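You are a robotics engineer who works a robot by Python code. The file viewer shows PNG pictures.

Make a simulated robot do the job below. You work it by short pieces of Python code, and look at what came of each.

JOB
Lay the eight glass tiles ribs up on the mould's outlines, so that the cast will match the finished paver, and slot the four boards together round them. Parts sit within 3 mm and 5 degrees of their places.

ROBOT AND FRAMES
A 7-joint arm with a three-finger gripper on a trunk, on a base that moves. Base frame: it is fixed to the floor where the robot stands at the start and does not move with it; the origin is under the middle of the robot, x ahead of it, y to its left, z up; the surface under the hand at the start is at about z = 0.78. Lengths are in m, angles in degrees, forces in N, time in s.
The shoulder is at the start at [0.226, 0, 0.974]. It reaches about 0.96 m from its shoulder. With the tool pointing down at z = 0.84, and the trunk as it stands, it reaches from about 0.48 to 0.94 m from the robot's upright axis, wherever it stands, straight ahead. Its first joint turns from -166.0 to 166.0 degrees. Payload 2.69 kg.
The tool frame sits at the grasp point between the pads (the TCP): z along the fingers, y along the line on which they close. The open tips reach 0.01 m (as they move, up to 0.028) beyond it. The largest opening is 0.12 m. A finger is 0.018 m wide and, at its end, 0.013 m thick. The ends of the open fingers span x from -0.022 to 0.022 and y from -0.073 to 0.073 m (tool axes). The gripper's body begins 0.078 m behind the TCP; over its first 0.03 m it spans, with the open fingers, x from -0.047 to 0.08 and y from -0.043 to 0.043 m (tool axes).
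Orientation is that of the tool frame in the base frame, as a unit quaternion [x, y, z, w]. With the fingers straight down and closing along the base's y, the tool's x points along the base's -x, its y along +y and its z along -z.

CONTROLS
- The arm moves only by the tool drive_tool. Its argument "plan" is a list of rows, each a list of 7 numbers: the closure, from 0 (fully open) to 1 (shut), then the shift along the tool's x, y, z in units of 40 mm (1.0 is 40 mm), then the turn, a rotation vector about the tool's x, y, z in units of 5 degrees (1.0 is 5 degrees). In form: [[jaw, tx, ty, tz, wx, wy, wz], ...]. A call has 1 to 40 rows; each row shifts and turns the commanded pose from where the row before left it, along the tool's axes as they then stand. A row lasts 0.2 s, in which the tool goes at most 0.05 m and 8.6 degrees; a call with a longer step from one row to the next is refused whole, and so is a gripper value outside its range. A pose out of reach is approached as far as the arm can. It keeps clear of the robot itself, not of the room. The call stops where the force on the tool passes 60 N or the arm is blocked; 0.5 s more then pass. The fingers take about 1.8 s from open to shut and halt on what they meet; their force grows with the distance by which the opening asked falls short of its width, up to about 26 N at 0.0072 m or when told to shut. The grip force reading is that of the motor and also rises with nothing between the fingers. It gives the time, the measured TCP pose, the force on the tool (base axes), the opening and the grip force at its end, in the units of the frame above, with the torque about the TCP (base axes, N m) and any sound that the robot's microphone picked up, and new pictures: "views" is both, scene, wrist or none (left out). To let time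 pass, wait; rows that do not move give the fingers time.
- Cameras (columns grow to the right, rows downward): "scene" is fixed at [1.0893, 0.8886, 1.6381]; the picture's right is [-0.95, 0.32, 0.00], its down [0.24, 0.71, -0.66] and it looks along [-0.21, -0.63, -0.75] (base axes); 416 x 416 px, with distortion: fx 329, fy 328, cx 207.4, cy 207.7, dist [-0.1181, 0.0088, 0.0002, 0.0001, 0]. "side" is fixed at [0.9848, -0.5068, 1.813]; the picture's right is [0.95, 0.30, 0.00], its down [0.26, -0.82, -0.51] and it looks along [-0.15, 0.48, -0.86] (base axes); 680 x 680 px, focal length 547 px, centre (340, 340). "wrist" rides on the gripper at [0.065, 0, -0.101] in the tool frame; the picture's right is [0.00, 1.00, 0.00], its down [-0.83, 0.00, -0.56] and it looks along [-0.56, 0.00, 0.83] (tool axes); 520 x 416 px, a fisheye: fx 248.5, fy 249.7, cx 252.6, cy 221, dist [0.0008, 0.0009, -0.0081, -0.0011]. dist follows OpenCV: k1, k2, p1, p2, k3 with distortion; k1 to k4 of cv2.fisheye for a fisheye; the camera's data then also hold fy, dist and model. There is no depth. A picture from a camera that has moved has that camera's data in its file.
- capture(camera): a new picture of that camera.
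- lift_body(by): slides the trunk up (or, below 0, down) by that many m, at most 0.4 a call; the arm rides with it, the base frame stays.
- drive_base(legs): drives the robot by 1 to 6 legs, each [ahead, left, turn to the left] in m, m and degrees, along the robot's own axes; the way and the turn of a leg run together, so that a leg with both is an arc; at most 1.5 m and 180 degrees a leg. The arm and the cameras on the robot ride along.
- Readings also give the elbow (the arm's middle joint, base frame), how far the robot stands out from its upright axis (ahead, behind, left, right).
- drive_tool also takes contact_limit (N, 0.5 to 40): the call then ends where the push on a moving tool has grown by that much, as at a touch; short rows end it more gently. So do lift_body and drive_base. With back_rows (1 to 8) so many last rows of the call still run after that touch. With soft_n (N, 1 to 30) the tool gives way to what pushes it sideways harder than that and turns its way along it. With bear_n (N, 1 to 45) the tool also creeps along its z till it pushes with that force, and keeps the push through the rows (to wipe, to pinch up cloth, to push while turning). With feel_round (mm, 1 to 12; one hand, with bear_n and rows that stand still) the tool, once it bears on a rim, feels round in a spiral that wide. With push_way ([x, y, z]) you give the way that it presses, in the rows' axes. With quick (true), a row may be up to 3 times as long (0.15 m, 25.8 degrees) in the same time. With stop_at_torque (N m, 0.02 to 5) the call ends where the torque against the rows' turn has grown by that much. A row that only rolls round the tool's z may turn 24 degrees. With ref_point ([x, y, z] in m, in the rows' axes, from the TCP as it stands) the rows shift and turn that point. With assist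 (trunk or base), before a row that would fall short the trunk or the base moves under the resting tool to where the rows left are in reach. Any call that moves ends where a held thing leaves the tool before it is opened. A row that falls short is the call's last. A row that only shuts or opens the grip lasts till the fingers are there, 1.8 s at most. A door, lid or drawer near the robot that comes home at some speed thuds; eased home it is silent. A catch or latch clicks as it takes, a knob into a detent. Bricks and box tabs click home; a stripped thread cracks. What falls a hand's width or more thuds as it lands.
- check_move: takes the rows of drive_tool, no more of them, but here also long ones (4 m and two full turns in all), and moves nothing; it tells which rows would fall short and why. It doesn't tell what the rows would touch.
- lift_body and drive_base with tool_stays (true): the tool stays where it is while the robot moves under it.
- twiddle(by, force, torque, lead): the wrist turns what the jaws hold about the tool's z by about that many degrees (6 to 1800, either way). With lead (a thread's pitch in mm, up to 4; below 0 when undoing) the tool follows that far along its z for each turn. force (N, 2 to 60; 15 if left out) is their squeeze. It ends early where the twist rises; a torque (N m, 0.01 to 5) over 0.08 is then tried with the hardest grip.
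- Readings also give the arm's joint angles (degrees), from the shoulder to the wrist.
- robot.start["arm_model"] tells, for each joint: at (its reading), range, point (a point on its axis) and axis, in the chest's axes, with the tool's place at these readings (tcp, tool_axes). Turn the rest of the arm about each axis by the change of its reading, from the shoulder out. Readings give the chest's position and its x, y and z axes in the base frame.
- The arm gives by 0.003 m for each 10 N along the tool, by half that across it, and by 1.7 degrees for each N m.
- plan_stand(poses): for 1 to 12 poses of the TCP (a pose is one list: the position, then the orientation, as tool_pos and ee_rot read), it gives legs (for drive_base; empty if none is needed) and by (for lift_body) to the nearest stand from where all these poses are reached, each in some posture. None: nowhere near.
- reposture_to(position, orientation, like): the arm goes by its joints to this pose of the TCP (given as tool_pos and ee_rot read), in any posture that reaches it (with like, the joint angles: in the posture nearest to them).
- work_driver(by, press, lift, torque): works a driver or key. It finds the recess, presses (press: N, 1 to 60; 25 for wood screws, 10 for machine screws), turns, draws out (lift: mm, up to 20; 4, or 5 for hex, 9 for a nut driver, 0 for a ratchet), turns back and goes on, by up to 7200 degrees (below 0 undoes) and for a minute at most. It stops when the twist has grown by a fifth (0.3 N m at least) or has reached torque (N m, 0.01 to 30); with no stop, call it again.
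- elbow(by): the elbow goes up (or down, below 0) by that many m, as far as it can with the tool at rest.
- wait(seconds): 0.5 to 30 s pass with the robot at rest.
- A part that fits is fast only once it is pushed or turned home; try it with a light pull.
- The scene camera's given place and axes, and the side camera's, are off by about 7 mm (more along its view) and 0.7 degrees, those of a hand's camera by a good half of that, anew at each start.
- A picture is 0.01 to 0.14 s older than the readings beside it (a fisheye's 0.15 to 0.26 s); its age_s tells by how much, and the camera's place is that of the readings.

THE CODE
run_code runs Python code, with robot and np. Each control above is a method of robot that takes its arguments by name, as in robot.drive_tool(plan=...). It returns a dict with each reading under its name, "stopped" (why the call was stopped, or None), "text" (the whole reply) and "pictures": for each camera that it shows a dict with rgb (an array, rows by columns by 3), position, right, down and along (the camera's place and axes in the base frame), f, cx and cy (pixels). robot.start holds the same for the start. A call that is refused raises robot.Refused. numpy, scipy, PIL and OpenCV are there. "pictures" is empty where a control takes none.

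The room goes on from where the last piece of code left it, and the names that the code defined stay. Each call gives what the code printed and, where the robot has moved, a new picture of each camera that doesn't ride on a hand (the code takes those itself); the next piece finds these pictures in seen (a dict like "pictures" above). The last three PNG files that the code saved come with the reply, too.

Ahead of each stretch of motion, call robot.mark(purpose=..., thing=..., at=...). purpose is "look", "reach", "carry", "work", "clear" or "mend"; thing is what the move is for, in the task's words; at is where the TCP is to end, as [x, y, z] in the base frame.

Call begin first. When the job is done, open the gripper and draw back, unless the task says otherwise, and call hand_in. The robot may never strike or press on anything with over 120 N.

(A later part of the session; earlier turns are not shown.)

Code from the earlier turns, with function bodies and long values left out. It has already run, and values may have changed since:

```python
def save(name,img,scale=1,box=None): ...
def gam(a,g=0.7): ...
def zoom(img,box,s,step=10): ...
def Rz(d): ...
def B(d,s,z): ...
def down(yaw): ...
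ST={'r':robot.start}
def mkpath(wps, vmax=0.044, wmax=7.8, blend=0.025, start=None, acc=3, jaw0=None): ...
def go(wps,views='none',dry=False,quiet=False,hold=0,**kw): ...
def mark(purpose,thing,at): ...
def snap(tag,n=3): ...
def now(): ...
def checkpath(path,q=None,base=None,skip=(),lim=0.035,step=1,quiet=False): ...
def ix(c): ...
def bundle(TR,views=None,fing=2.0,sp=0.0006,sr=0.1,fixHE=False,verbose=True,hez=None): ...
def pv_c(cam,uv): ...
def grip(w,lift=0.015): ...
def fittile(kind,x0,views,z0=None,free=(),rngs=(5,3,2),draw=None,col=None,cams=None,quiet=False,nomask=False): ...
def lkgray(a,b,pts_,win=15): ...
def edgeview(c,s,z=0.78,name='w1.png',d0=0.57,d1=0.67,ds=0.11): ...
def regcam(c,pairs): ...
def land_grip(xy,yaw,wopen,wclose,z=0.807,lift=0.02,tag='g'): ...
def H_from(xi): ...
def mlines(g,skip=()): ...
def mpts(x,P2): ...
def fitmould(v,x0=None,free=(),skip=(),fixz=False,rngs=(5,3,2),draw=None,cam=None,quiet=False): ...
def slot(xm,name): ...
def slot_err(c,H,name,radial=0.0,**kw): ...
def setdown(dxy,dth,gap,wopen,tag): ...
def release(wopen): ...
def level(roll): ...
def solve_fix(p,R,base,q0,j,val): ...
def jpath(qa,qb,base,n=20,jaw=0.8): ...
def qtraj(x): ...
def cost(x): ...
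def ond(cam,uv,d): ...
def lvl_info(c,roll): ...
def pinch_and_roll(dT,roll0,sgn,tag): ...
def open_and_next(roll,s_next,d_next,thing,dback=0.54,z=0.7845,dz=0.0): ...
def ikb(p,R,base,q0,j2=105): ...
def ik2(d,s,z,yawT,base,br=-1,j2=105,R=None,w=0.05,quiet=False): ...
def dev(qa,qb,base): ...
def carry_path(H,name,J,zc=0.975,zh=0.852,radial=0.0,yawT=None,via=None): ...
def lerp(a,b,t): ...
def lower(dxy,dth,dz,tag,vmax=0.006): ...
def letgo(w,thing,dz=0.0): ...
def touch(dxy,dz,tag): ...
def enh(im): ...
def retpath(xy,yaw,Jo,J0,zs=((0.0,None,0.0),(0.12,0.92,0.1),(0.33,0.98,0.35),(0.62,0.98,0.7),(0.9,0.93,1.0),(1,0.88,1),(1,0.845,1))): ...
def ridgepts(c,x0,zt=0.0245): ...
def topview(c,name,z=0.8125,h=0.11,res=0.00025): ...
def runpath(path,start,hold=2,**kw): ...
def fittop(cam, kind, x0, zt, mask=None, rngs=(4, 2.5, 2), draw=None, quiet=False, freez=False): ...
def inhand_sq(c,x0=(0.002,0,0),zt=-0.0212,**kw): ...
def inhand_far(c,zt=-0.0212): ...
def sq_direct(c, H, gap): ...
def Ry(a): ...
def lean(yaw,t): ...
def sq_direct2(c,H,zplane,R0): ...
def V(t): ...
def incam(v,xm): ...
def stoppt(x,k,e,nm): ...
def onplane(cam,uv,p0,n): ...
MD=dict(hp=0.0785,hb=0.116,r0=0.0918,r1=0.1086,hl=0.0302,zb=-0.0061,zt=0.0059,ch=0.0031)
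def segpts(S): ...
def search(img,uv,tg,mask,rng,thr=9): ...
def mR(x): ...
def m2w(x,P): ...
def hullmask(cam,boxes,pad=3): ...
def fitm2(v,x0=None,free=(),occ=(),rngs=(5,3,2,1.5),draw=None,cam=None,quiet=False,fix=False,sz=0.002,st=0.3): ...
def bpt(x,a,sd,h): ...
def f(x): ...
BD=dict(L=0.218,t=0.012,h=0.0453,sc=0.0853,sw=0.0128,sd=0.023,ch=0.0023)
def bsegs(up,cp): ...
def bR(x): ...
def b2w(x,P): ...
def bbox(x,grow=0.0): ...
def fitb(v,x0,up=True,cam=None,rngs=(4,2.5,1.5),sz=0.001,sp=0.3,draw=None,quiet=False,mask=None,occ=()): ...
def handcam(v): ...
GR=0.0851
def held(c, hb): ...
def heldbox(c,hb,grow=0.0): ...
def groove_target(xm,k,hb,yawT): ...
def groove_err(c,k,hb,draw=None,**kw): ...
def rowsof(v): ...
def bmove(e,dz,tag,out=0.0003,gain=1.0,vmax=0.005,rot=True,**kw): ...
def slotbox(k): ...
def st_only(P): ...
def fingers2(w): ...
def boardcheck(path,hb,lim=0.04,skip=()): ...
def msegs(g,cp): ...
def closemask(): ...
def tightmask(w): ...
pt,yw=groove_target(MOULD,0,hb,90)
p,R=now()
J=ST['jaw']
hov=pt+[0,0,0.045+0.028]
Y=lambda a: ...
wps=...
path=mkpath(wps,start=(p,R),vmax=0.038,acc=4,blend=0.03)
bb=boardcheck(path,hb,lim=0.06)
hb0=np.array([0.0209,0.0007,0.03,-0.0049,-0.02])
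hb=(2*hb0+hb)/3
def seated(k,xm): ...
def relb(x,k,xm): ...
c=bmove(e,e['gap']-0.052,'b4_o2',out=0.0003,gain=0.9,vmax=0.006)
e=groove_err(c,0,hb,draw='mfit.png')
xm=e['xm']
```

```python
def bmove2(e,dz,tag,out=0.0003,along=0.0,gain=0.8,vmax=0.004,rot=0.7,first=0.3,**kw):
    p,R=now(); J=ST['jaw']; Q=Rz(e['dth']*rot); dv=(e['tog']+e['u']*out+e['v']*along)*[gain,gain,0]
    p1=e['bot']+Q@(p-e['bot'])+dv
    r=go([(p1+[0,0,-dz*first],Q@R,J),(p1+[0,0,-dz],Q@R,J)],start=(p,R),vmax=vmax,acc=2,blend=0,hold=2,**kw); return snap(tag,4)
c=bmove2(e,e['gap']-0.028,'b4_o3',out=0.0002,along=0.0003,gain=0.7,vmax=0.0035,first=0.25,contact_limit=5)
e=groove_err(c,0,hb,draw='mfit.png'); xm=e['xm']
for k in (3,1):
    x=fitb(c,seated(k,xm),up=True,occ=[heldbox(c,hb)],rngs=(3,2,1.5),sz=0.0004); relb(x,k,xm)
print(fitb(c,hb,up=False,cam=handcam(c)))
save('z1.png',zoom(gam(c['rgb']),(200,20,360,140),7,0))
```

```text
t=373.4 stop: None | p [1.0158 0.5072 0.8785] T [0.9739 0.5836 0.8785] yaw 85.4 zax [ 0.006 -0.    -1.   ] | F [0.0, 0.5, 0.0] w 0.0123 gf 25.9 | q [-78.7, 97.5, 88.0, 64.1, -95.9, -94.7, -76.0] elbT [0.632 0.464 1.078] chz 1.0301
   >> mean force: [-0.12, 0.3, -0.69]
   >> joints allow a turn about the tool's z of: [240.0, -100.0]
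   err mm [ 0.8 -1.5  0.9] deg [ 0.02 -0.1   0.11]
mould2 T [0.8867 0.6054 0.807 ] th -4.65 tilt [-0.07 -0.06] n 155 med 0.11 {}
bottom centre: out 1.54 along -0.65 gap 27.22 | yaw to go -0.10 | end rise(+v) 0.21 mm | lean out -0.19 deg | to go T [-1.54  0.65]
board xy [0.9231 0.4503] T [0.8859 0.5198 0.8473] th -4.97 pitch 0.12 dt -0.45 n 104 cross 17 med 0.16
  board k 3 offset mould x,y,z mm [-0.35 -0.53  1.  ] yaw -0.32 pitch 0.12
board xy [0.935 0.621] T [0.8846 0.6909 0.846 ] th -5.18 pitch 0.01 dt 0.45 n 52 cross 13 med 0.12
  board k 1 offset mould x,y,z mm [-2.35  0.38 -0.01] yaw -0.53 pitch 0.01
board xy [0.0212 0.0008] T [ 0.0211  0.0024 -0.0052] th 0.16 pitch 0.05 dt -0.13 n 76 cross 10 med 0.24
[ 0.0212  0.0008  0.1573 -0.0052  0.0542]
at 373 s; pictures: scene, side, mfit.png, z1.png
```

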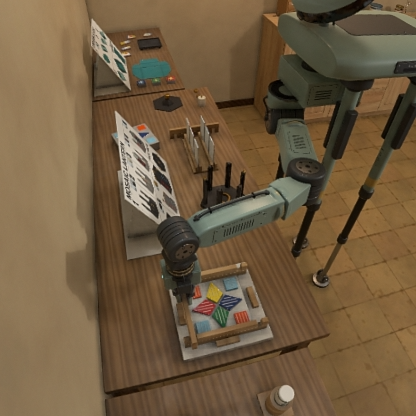

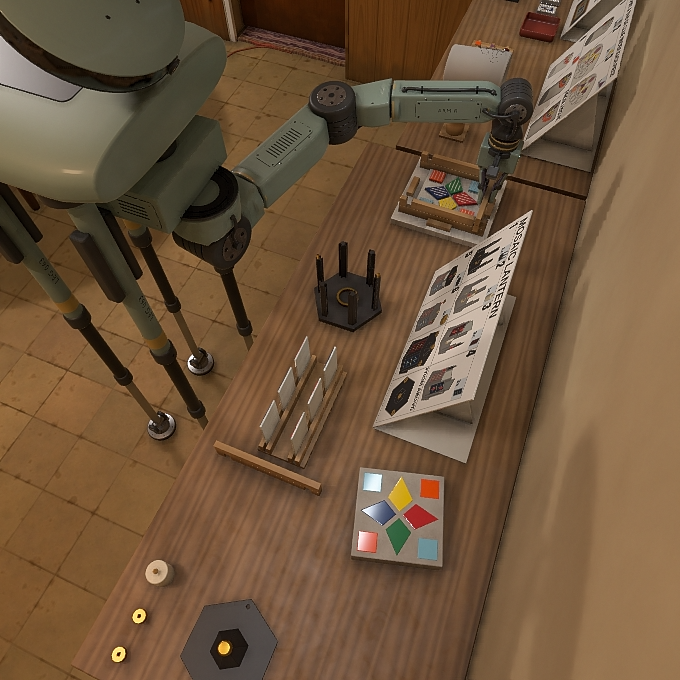

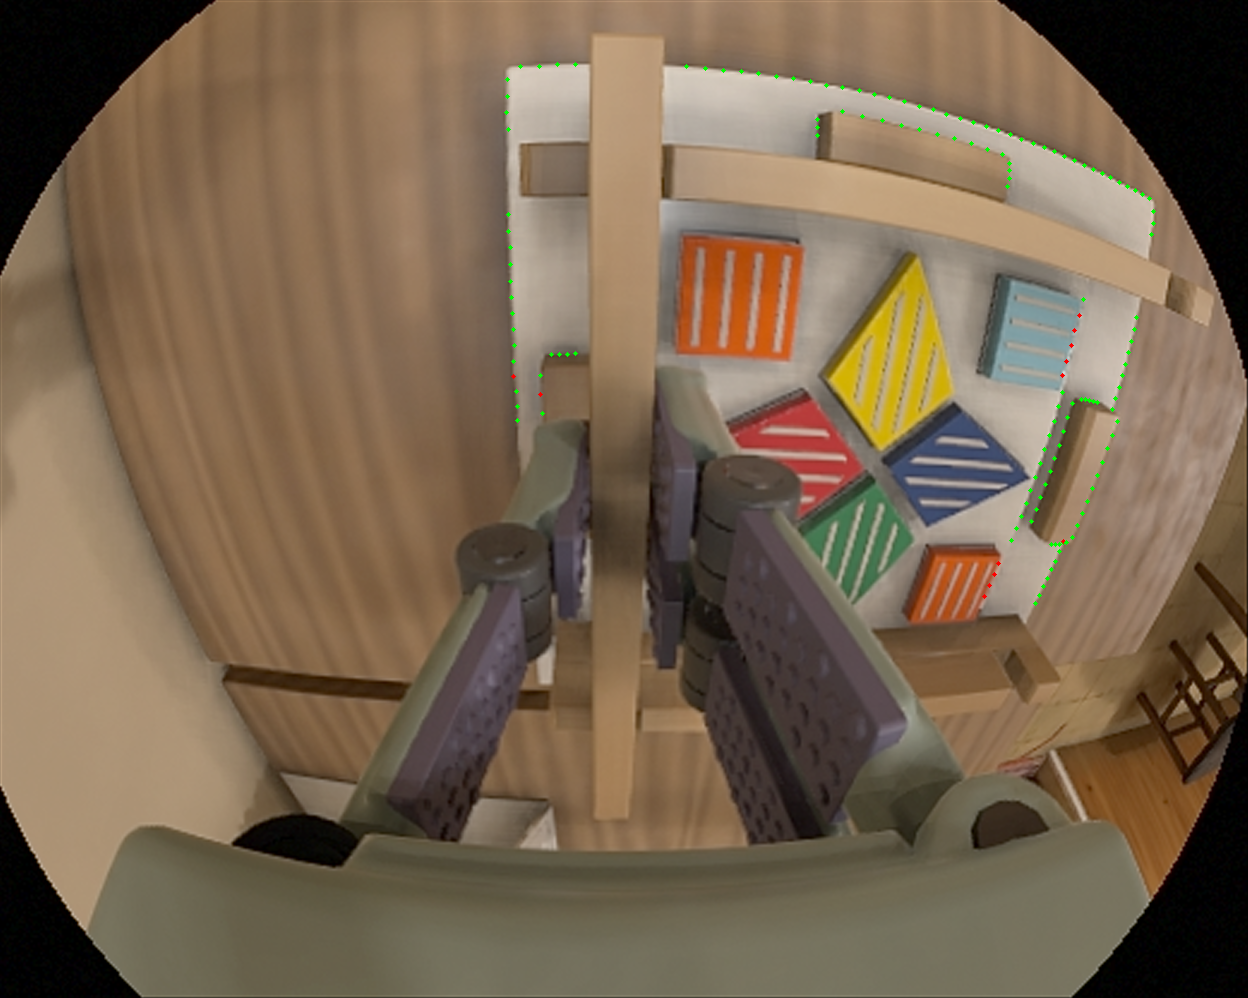

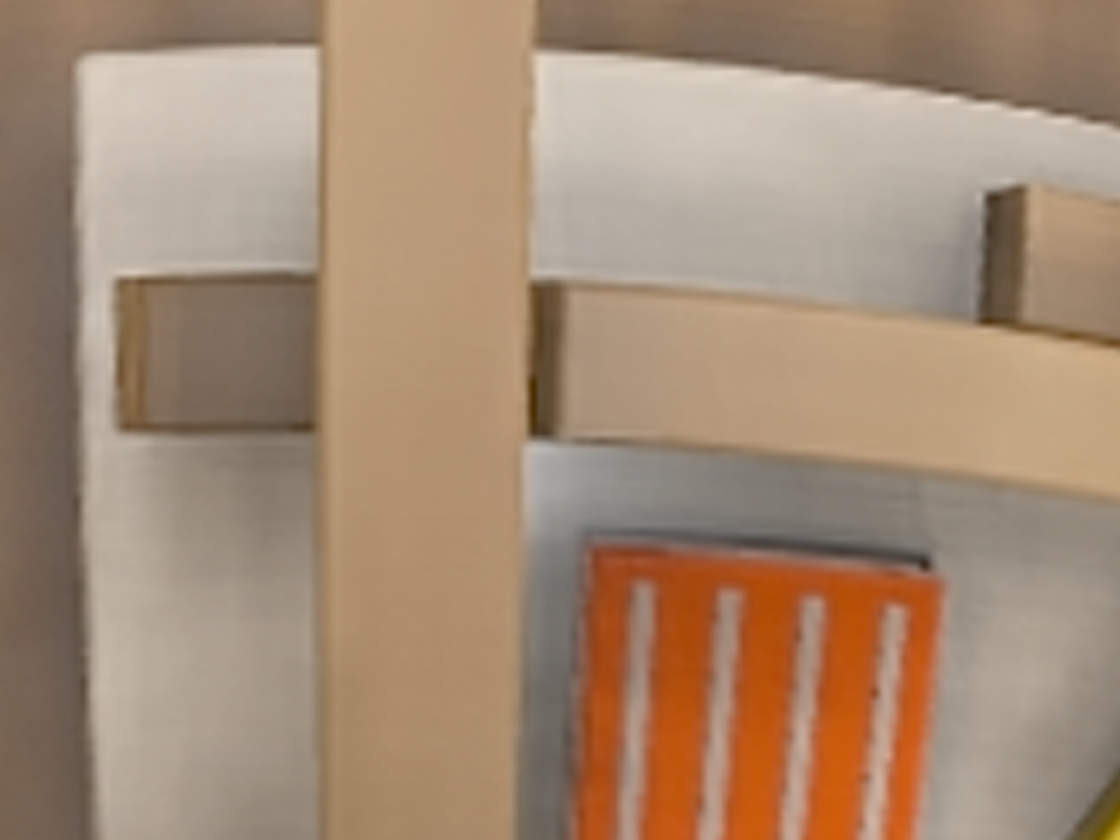

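```python
c=bmove2(e,e['gap']-0.0145,'b4_o4',out=0.0002,along=0.0001,gain=0.85,vmax=0.002,first=0.2,contact_limit=5)
e=groove_err(c,0,hb,draw='mfit.png'); xm=e['xm']
for k in (3,1):
    x=fitb(c,seated(k,xm),up=True,occ=[heldbox(c,hb)],rngs=(3,2,1.5),sz=0.0004); relb(x,k,xm)
print(fitb(c,hb,up=False,cam=handcam(c)))
save('z1.png',zoom(gam(c['rgb']),(200,20,360,140),7,0))
```

```text
t=375.6 stop: None | p [1.014  0.5069 0.8642] T [0.9721 0.5832 0.8642] yaw 85.4 zax [ 0.003 -0.    -1.   ] | F [0.4, 0.2, -0.8] w 0.0123 gf 25.9 | q [-79.1, 96.3, 88.3, 64.7, -95.1, -94.0, -76.1] elbT [0.63  0.463 1.071] chz 1.0301
   >> mean force: [-0.15, 0.14, -0.88]
   >> joints allow a turn about the tool's z of: [240.0, -90.0]
   err mm [-0.5 -0.7 -1.5] deg [-0.03  0.1   0.07]
mould2 T [0.887  0.6051 0.8063] th -4.69 tilt [-0.    0.03] n 156 med 0.09 {}
bottom centre: out -0.42 along 0.34 gap 14.42 | yaw to go -0.16 | end rise(+v) 0.06 mm | lean out -0.21 deg | to go T [ 0.42 -0.34]
board xy [0.9236 0.4503] T [0.8863 0.5198 0.8464] th -4.82 pitch 0.05 dt -0.46 n 100 cross 13 med 0.19
  board k 3 offset mould x,y,z mm [-0.29 -0.17  0.95] yaw -0.13 pitch 0.05
board xy [0.9371 0.6196] T [0.8868 0.6897 0.8468] th -5.10 pitch 0.10 dt 0.40 n 50 cross 14 med 0.14
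  board k 1 offset mould x,y,z mm [-0.68 -0.49  1.3 ] yaw -0.41 pitch 0.10
board xy [0.0212 0.0008] T [ 0.021   0.0024 -0.0052] th 0.14 pitch 0.04 dt -0.13 n 76 cross 10 med 0.27
[ 0.0212  0.0008  0.1393 -0.0052  0.0354]
at 376 s; pictures: scene, side, mfit.png, z1.png
```

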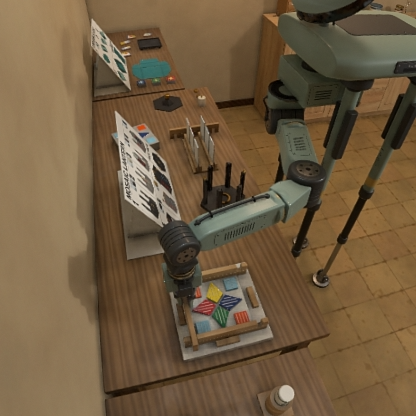

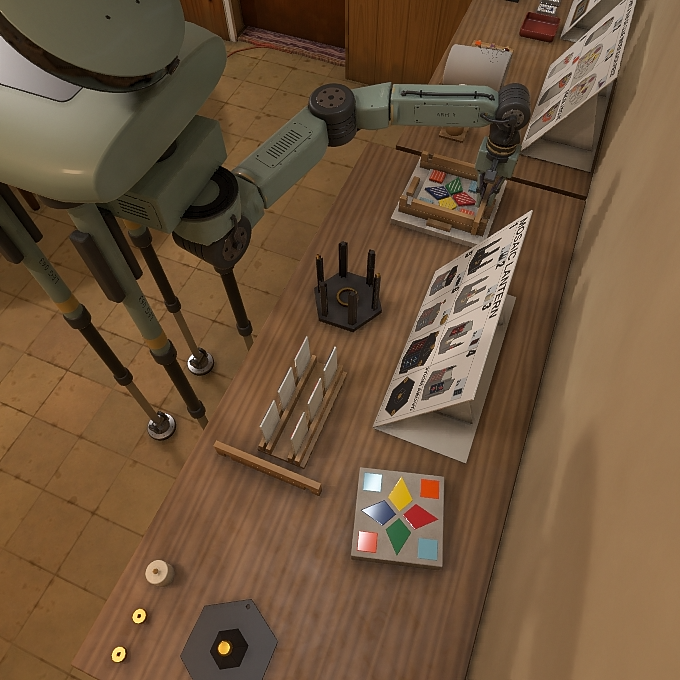

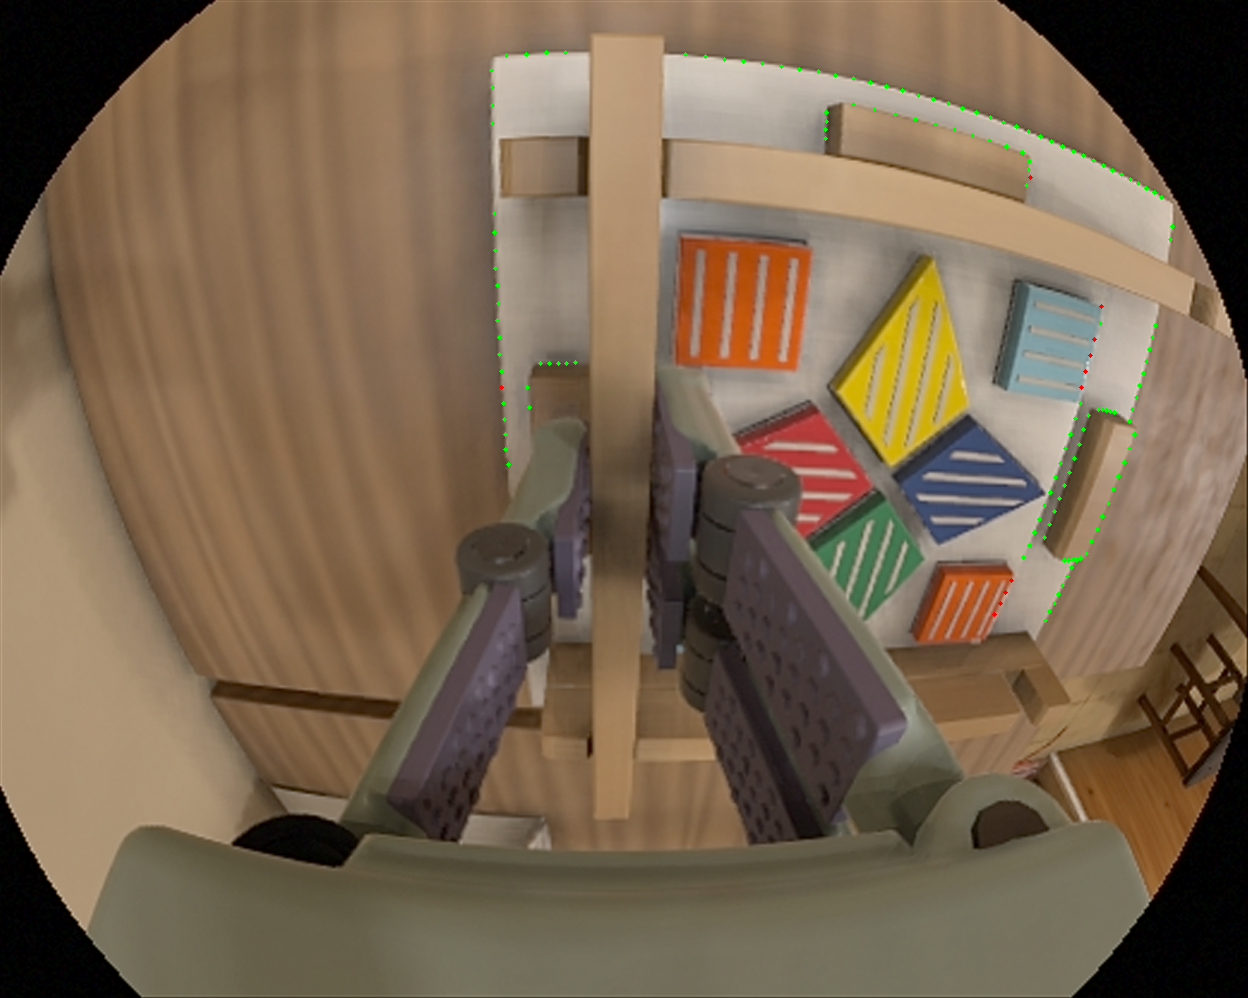

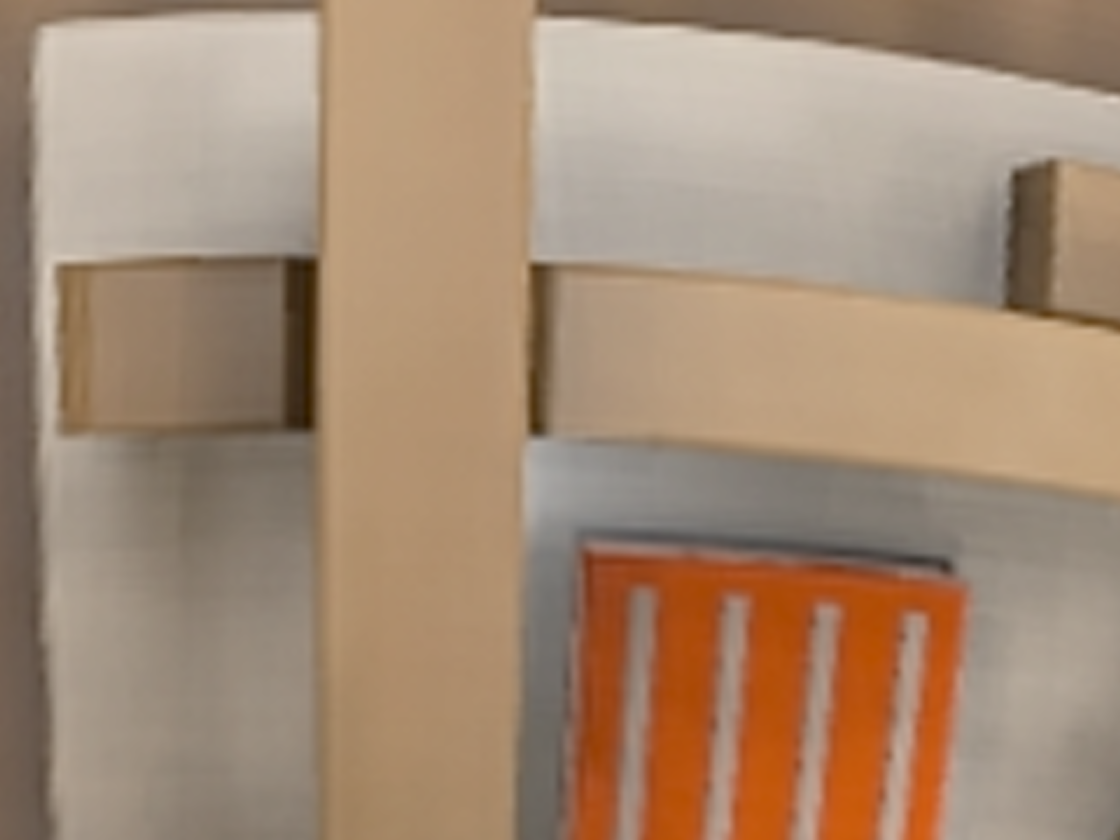

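```python
c=bmove2(e,e['gap']+0.0005,'b4_o5',out=0.0005,along=0.0001,gain=0.85,vmax=0.0014,first=0.2,contact_limit=4.5)
e=groove_err(c,0,hb,draw='mfit.png'); xm=e['xm']
for k in (3,1):
    x=fitb(c,seated(k,xm),up=True,occ=[heldbox(c,hb)],rngs=(3,2,1.5),sz=0.0004); relb(x,k,xm)
print(fitb(c,hb,up=False,cam=handcam(c)))
save('z1.png',zoom(gam(c['rgb']),(200,20,360,140),7,0))
```

```text
t=377.4 stop: stopped in row 6: the force on the tool changed by as much as was asked; the commanded pose now lies on the row's line, as far along as the tool got | p [1.0152 0.5089 0.8606] T [0.9732 0.5853 0.8606] yaw 85.4 zax [ 0.003 -0.    -1.   ] | F [-1.1, -0.5, 0.1] w 0.0123 gf 25.9 | q [-78.9, 95.9, 88.3, 64.6, -94.7, -93.9, -76.1] elbT [0.63  0.465 1.067] chz 1.03
   >> joints allow a turn about the tool's z of: [240.0, -90.0]
   >> stopped in row 6: the force on the tool changed by as much as was asked; the commanded pose now lies on the row's line, as far along as the tool got
   err mm [ 0.3  1.5 10.7] deg [-0.03  0.02  0.09]
mould2 T [0.8876 0.6066 0.8065] th -4.67 tilt [-0.   -0.11] n 148 med 0.07 {}
bottom centre: out 0.04 along 0.49 gap 10.18 | yaw to go -0.07 | end rise(+v) 0.03 mm | lean out -0.05 deg | to go T [-0.04 -0.49]
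board xy [0.9257 0.4516] T [0.8883 0.5213 0.847 ] th -4.80 pitch 0.05 dt -0.50 n 96 cross 11 med 0.17
  board k 3 offset mould x,y,z mm [ 1.17 -0.2   1.26] yaw -0.14 pitch 0.05
board xy [0.9386 0.6211] T [0.8882 0.6913 0.8469] th -4.79 pitch 0.19 dt 0.29 n 52 cross 15 med 0.13
  board k 1 offset mould x,y,z mm [ 0.25 -0.46  1.24] yaw -0.12 pitch 0.19
board xy [0.0211 0.0008] T [ 0.021   0.0024 -0.0053] th 0.12 pitch 0.03 dt -0.09 n 76 cross 10 med 0.21
[ 0.0211  0.0008  0.1208 -0.0053  0.028 ]
at 377 s; pictures: scene, side, mfit.png, z1.png
```

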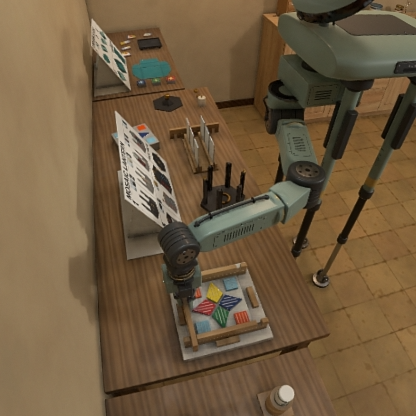

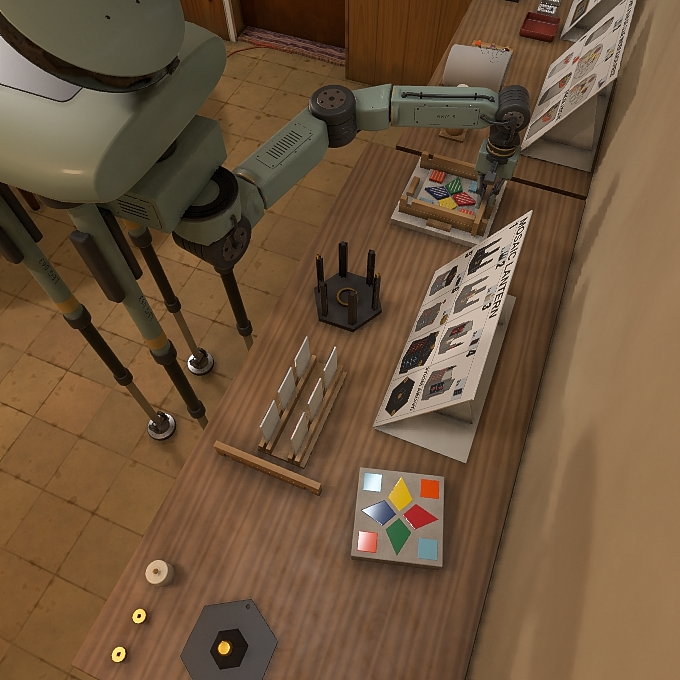

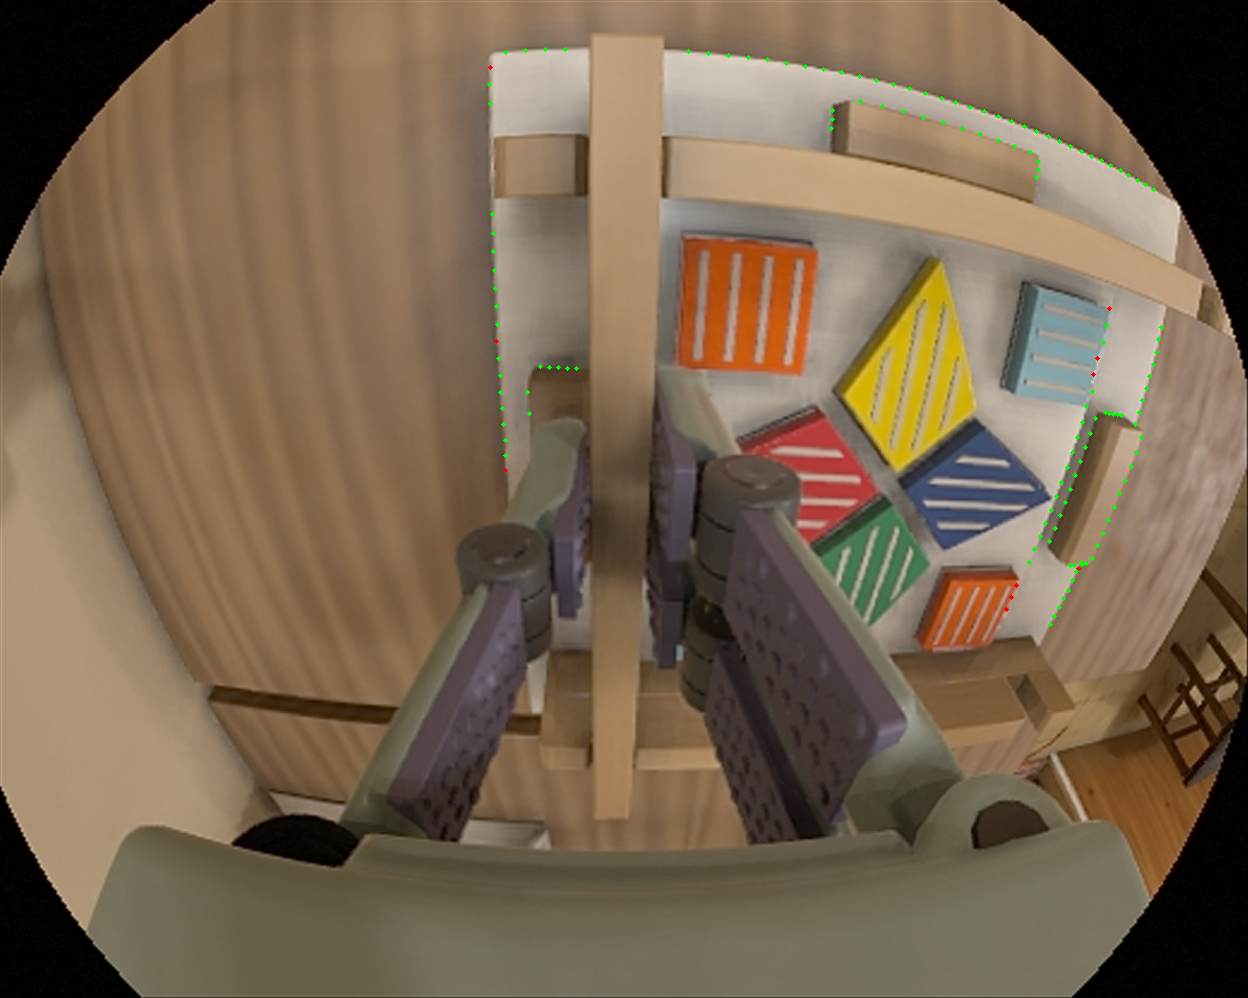

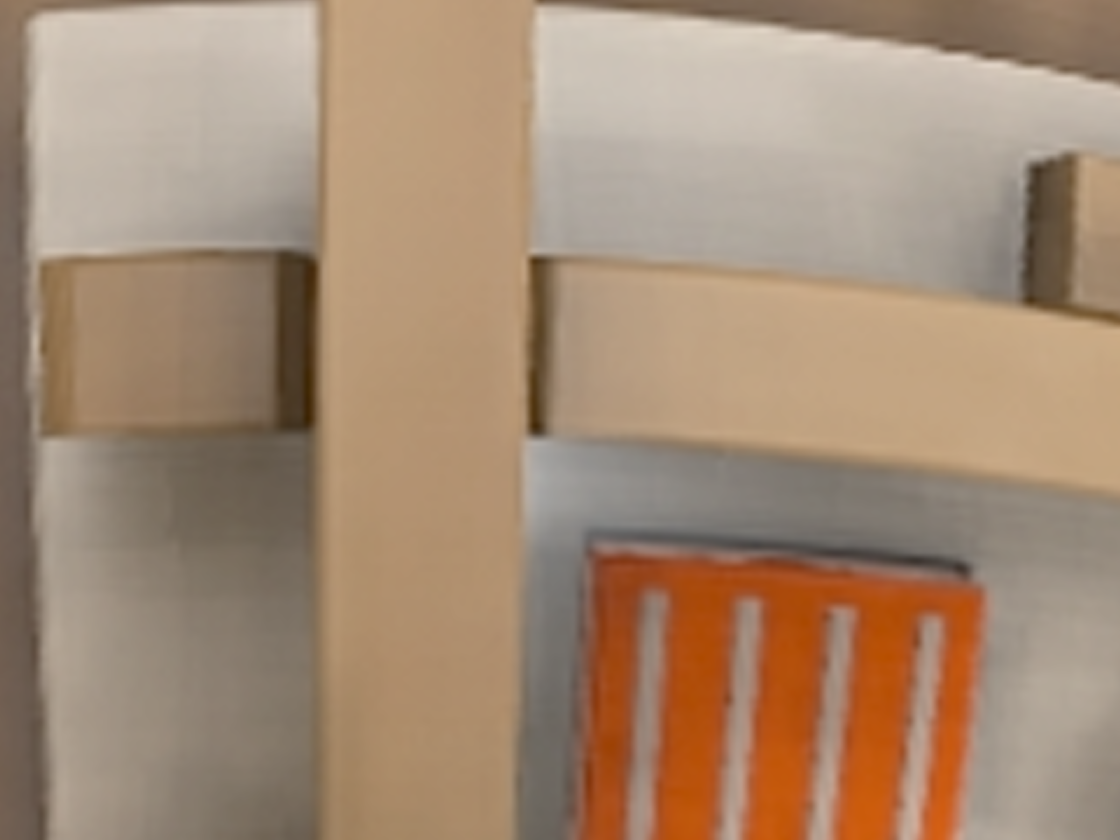

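```python
p,R=now(); J=ST['jaw']
dv=e['u']*0.0002-e['v']*0.0002
r=go([(p+dv+[0,0,-0.004],R,J),(p+dv+[0,0,-0.0105],R,J)],start=(p,R),vmax=0.0012,acc=2,blend=0,hold=2,contact_limit=6)
c=snap('b4_o6',4)
e=groove_err(c,0,hb,draw='mfit.png'); xm=e['xm']
for k in (3,1):
    x=fitb(c,seated(k,xm),up=True,occ=[heldbox(c,hb)],rngs=(3,2,1.5),sz=0.0004); relb(x,k,xm)
print(fitb(c,hb,up=False,cam=handcam(c)))
save('z1.png',zoom(gam(c['rgb']),(190,20,350,140),7,0))
print(r['text'])
```

```text
t=378.9 stop: stopped in row 5: the force on the tool changed by as much as was asked; the commanded pose now lies on the row's line, as far along as the tool got | p [1.0155 0.5086 0.8607] T [0.9735 0.585  0.8607] yaw 85.4 zax [ 0.  0. -1.] | F [-2.8, 0.2, 1.2] w 0.0123 gf 25.6 | q [-78.8, 95.8, 88.2, 64.4, -94.5, -94.1, -76.1] elbT [0.634 0.466 1.067] chz 1.0301
   >> joints allow a turn about the tool's z of: [240.0, -90.0]
   >> stopped in row 5: the force on the tool changed by as much as was asked; the commanded pose now lies on the row's line, as far along as the tool got
   err mm [-0.  -0.5 10.2] deg [-0.    0.16  0.05]
mould2 T [0.8875 0.606  0.8068] th -4.60 tilt [-0.02 -0.13] n 148 med 0.09 {}
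bottom centre: out 0.21 along 0.28 gap 10.11 | yaw to go -0.05 | end rise(+v) 0.04 mm | lean out 0.14 deg | to go T [-0.21 -0.28]
board xy [0.9257 0.451 ] T [0.8884 0.5207 0.8473] th -4.76 pitch 0.05 dt -0.48 n 96 cross 11 med 0.18
  board k 3 offset mould x,y,z mm [ 1.26 -0.24  1.33] yaw -0.16 pitch 0.05
board xy [0.9381 0.6205] T [0.8877 0.6907 0.847 ] th -4.93 pitch 0.12 dt 0.45 n 55 cross 14 med 0.10
  board k 1 offset mould x,y,z mm [ 0.02 -0.42  1.11] yaw -0.33 pitch 0.12
board xy [0.0211 0.0008] T [ 0.0209  0.0024 -0.0053] th 0.12 pitch 0.03 dt -0.08 n 76 cross 10 med 0.21
[ 0.0211  0.0008  0.1192 -0.0053  0.0291]
clock: 378.9
tool_pos: [1.0155, 0.5086, 0.8607]
ee_rot: [-0.678, 0.735, 0.0, 0.0]
contact_force: [-2.8, 0.2, 1.2]
ft_torque: [-0.02, 0.12, -0.07]
gripper_width: 0.0123
finger_force: 25.6
joint angles: [-78.8, 95.8, 88.2, 64.4, -94.5, -94.1, -76.1]
elbow: [0.6678, 0.4158, 1.0666]
joints allow a turn about the tool's z of: [240.0, -90.0]
trunk travel left (down, up): [-0.607, 0.006]
robot x, y, heading: [0.3068, 0.0975, -4.7]
stands out: [0.714, 0.306, 0.513, 0.306]
chest position: [0.4343, 0.0891, 1.0301]
chest axes: [[0.9965, -0.0839, 0.0002], [0.0839, 0.9965, 0.0], [-0.0002, 0.0, 1.0]]
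stopped in row 5: the force on the tool changed by as much as was asked; the commanded pose now lies on the row's line, as far along as the tool got
at 379 s; pictures: scene, side, mfit.png, z1.png
```

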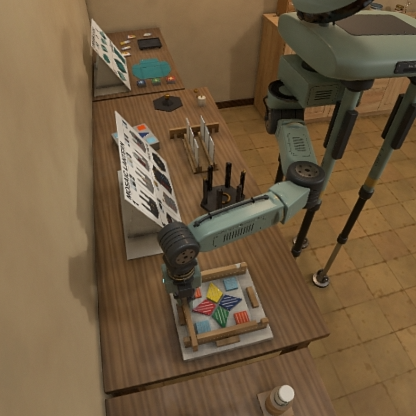

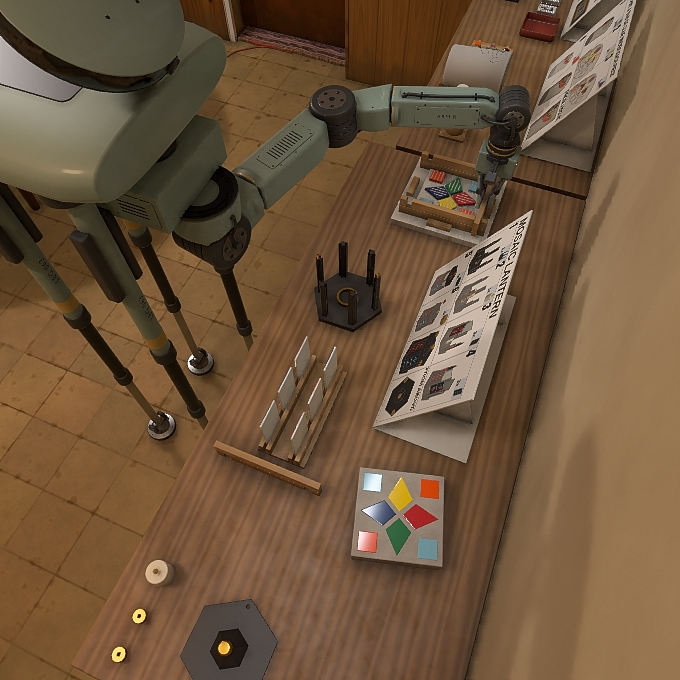

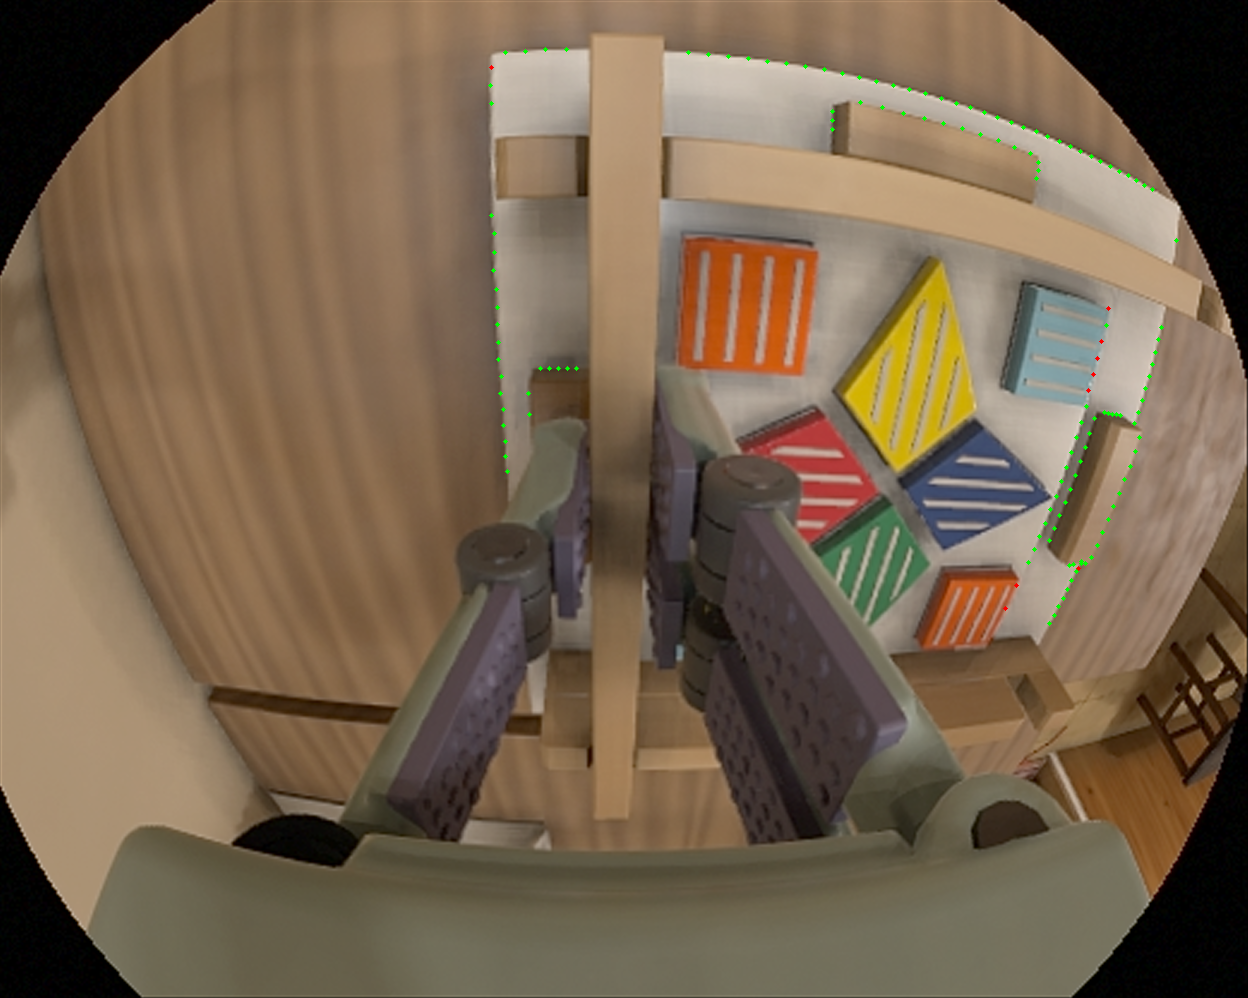

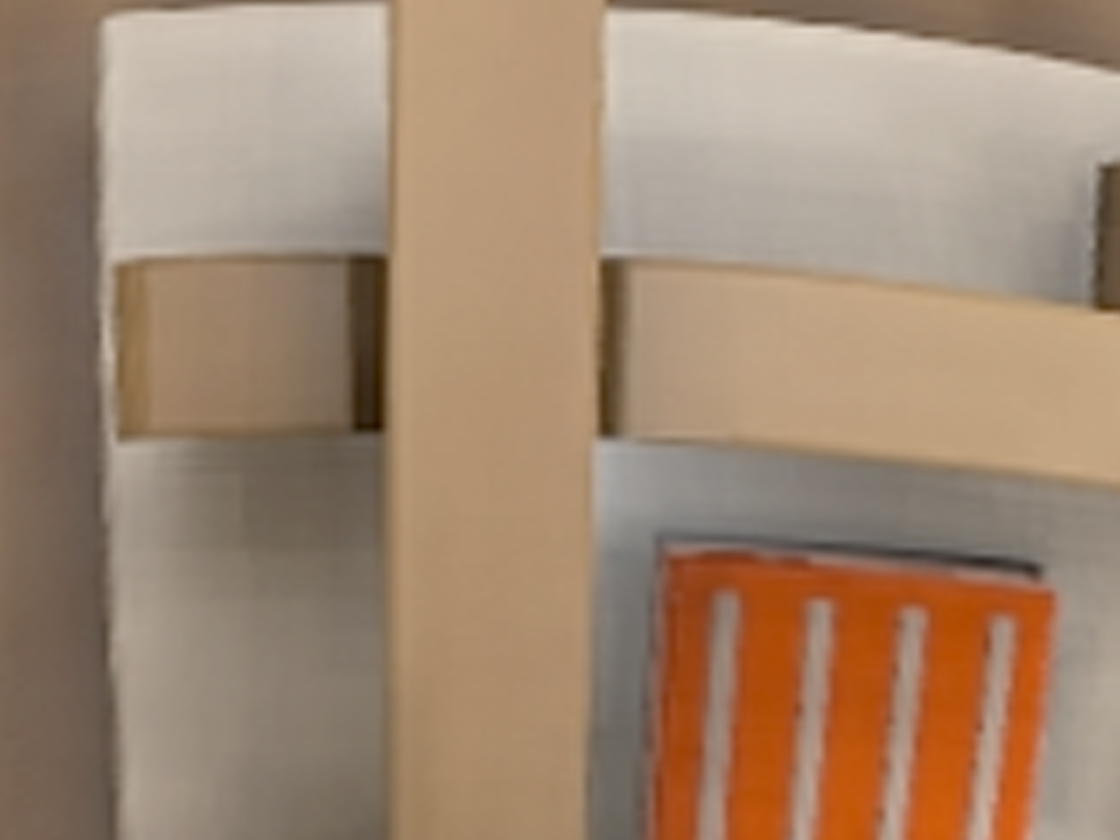

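```python
p,R=now(); J=ST['jaw']
dv=-e['u']*0.0009
r=go([(p+dv+[0,0,-0.0008],R,J),(p+dv+[0,0,-0.0105],R,J)],start=(p,R),vmax=0.0012,acc=2,blend=0,hold=2,contact_limit=7)
c=snap('b4_o7',4)
e=groove_err(c,0,hb,draw='mfit.png'); xm=e['xm']
for k in (3,1):
    x=fitb(c,seated(k,xm),up=True,occ=[heldbox(c,hb)],rngs=(3,2,1.5),sz=0.0004); relb(x,k,xm)
print(fitb(c,hb,up=False,cam=handcam(c)))
save('z1.png',zoom(gam(c['rgb']),(190,20,350,140),7,0))
print(r['text'])
```

```text
t=381.6 stop: None | p [1.0146 0.5085 0.8518] T [0.9726 0.5848 0.8518] yaw 85.4 zax [ 0.004 -0.004 -1.   ] | F [-1.4, -0.9, 3.1] w 0.0123 gf 26.1 | q [-79.0, 94.9, 88.3, 64.8, -93.8, -93.5, -76.2] elbT [0.634 0.465 1.061] chz 1.0302
   >> mean force: [-1.5, -0.8, 4.15]
   >> joints allow a turn about the tool's z of: [240.0, -90.0]
   err mm [-0.  -0.1  1.1] deg [-0.25 -0.24 -0.  ]
mould2 T [0.8874 0.6059 0.8068] th -4.61 tilt [-0.08 -0.17] n 140 med 0.08 {}
bottom centre: out -0.16 along 0.10 gap 0.91 | yaw to go -0.07 | end rise(+v) -0.16 mm | lean out -0.06 deg | to go T [ 0.16 -0.1 ]
board xy [0.9253 0.4509] T [0.888  0.5205 0.8462] th -4.73 pitch -0.01 dt -0.35 n 87 cross 6 med 0.19
  board k 3 offset mould x,y,z mm [ 0.99 -0.32  0.05] yaw -0.11 pitch -0.01
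board xy [0.9365 0.6222] T [0.886  0.6922 0.8459] th -4.96 pitch 0.05 dt 0.52 n 49 cross 15 med 0.14
  board k 1 offset mould x,y,z mm [-1.59  1.11  0.05] yaw -0.34 pitch 0.05
board xy [0.0211 0.0007] T [ 0.021   0.0023 -0.005 ] th 0.11 pitch 0.00 dt -0.11 n 74 cross 10 med 0.15
[ 0.0211  0.0007  0.1085 -0.005   0.0042]
clock: 381.6
tool_pos: [1.0146, 0.5085, 0.8518]
ee_rot: [-0.678, 0.735, -0.003, 0.0]
contact_force: [-1.4, -0.9, 3.1]
mean force: [-1.5, -0.8, 4.15]
ft_torque: [-0.03, 0.11, -0.01]
gripper_width: 0.0123
finger_force: 26.1
joint angles: [-79.0, 94.9, 88.3, 64.8, -93.8, -93.5, -76.2]
elbow: [0.6674, 0.4149, 1.0606]
joints allow a turn about the tool's z of: [240.0, -90.0]
trunk travel left (down, up): [-0.607, 0.006]
robot x, y, heading: [0.3068, 0.0975, -4.7]
stands out: [0.713, 0.306, 0.513, 0.306]
chest position: [0.4342, 0.0889, 1.0302]
chest axes: [[0.9965, -0.0839, 0.0004], [0.0839, 0.9965, 0.0003], [-0.0004, -0.0002, 1.0]]
at 382 s; pictures: scene, side, mfit.png, z1.png
```

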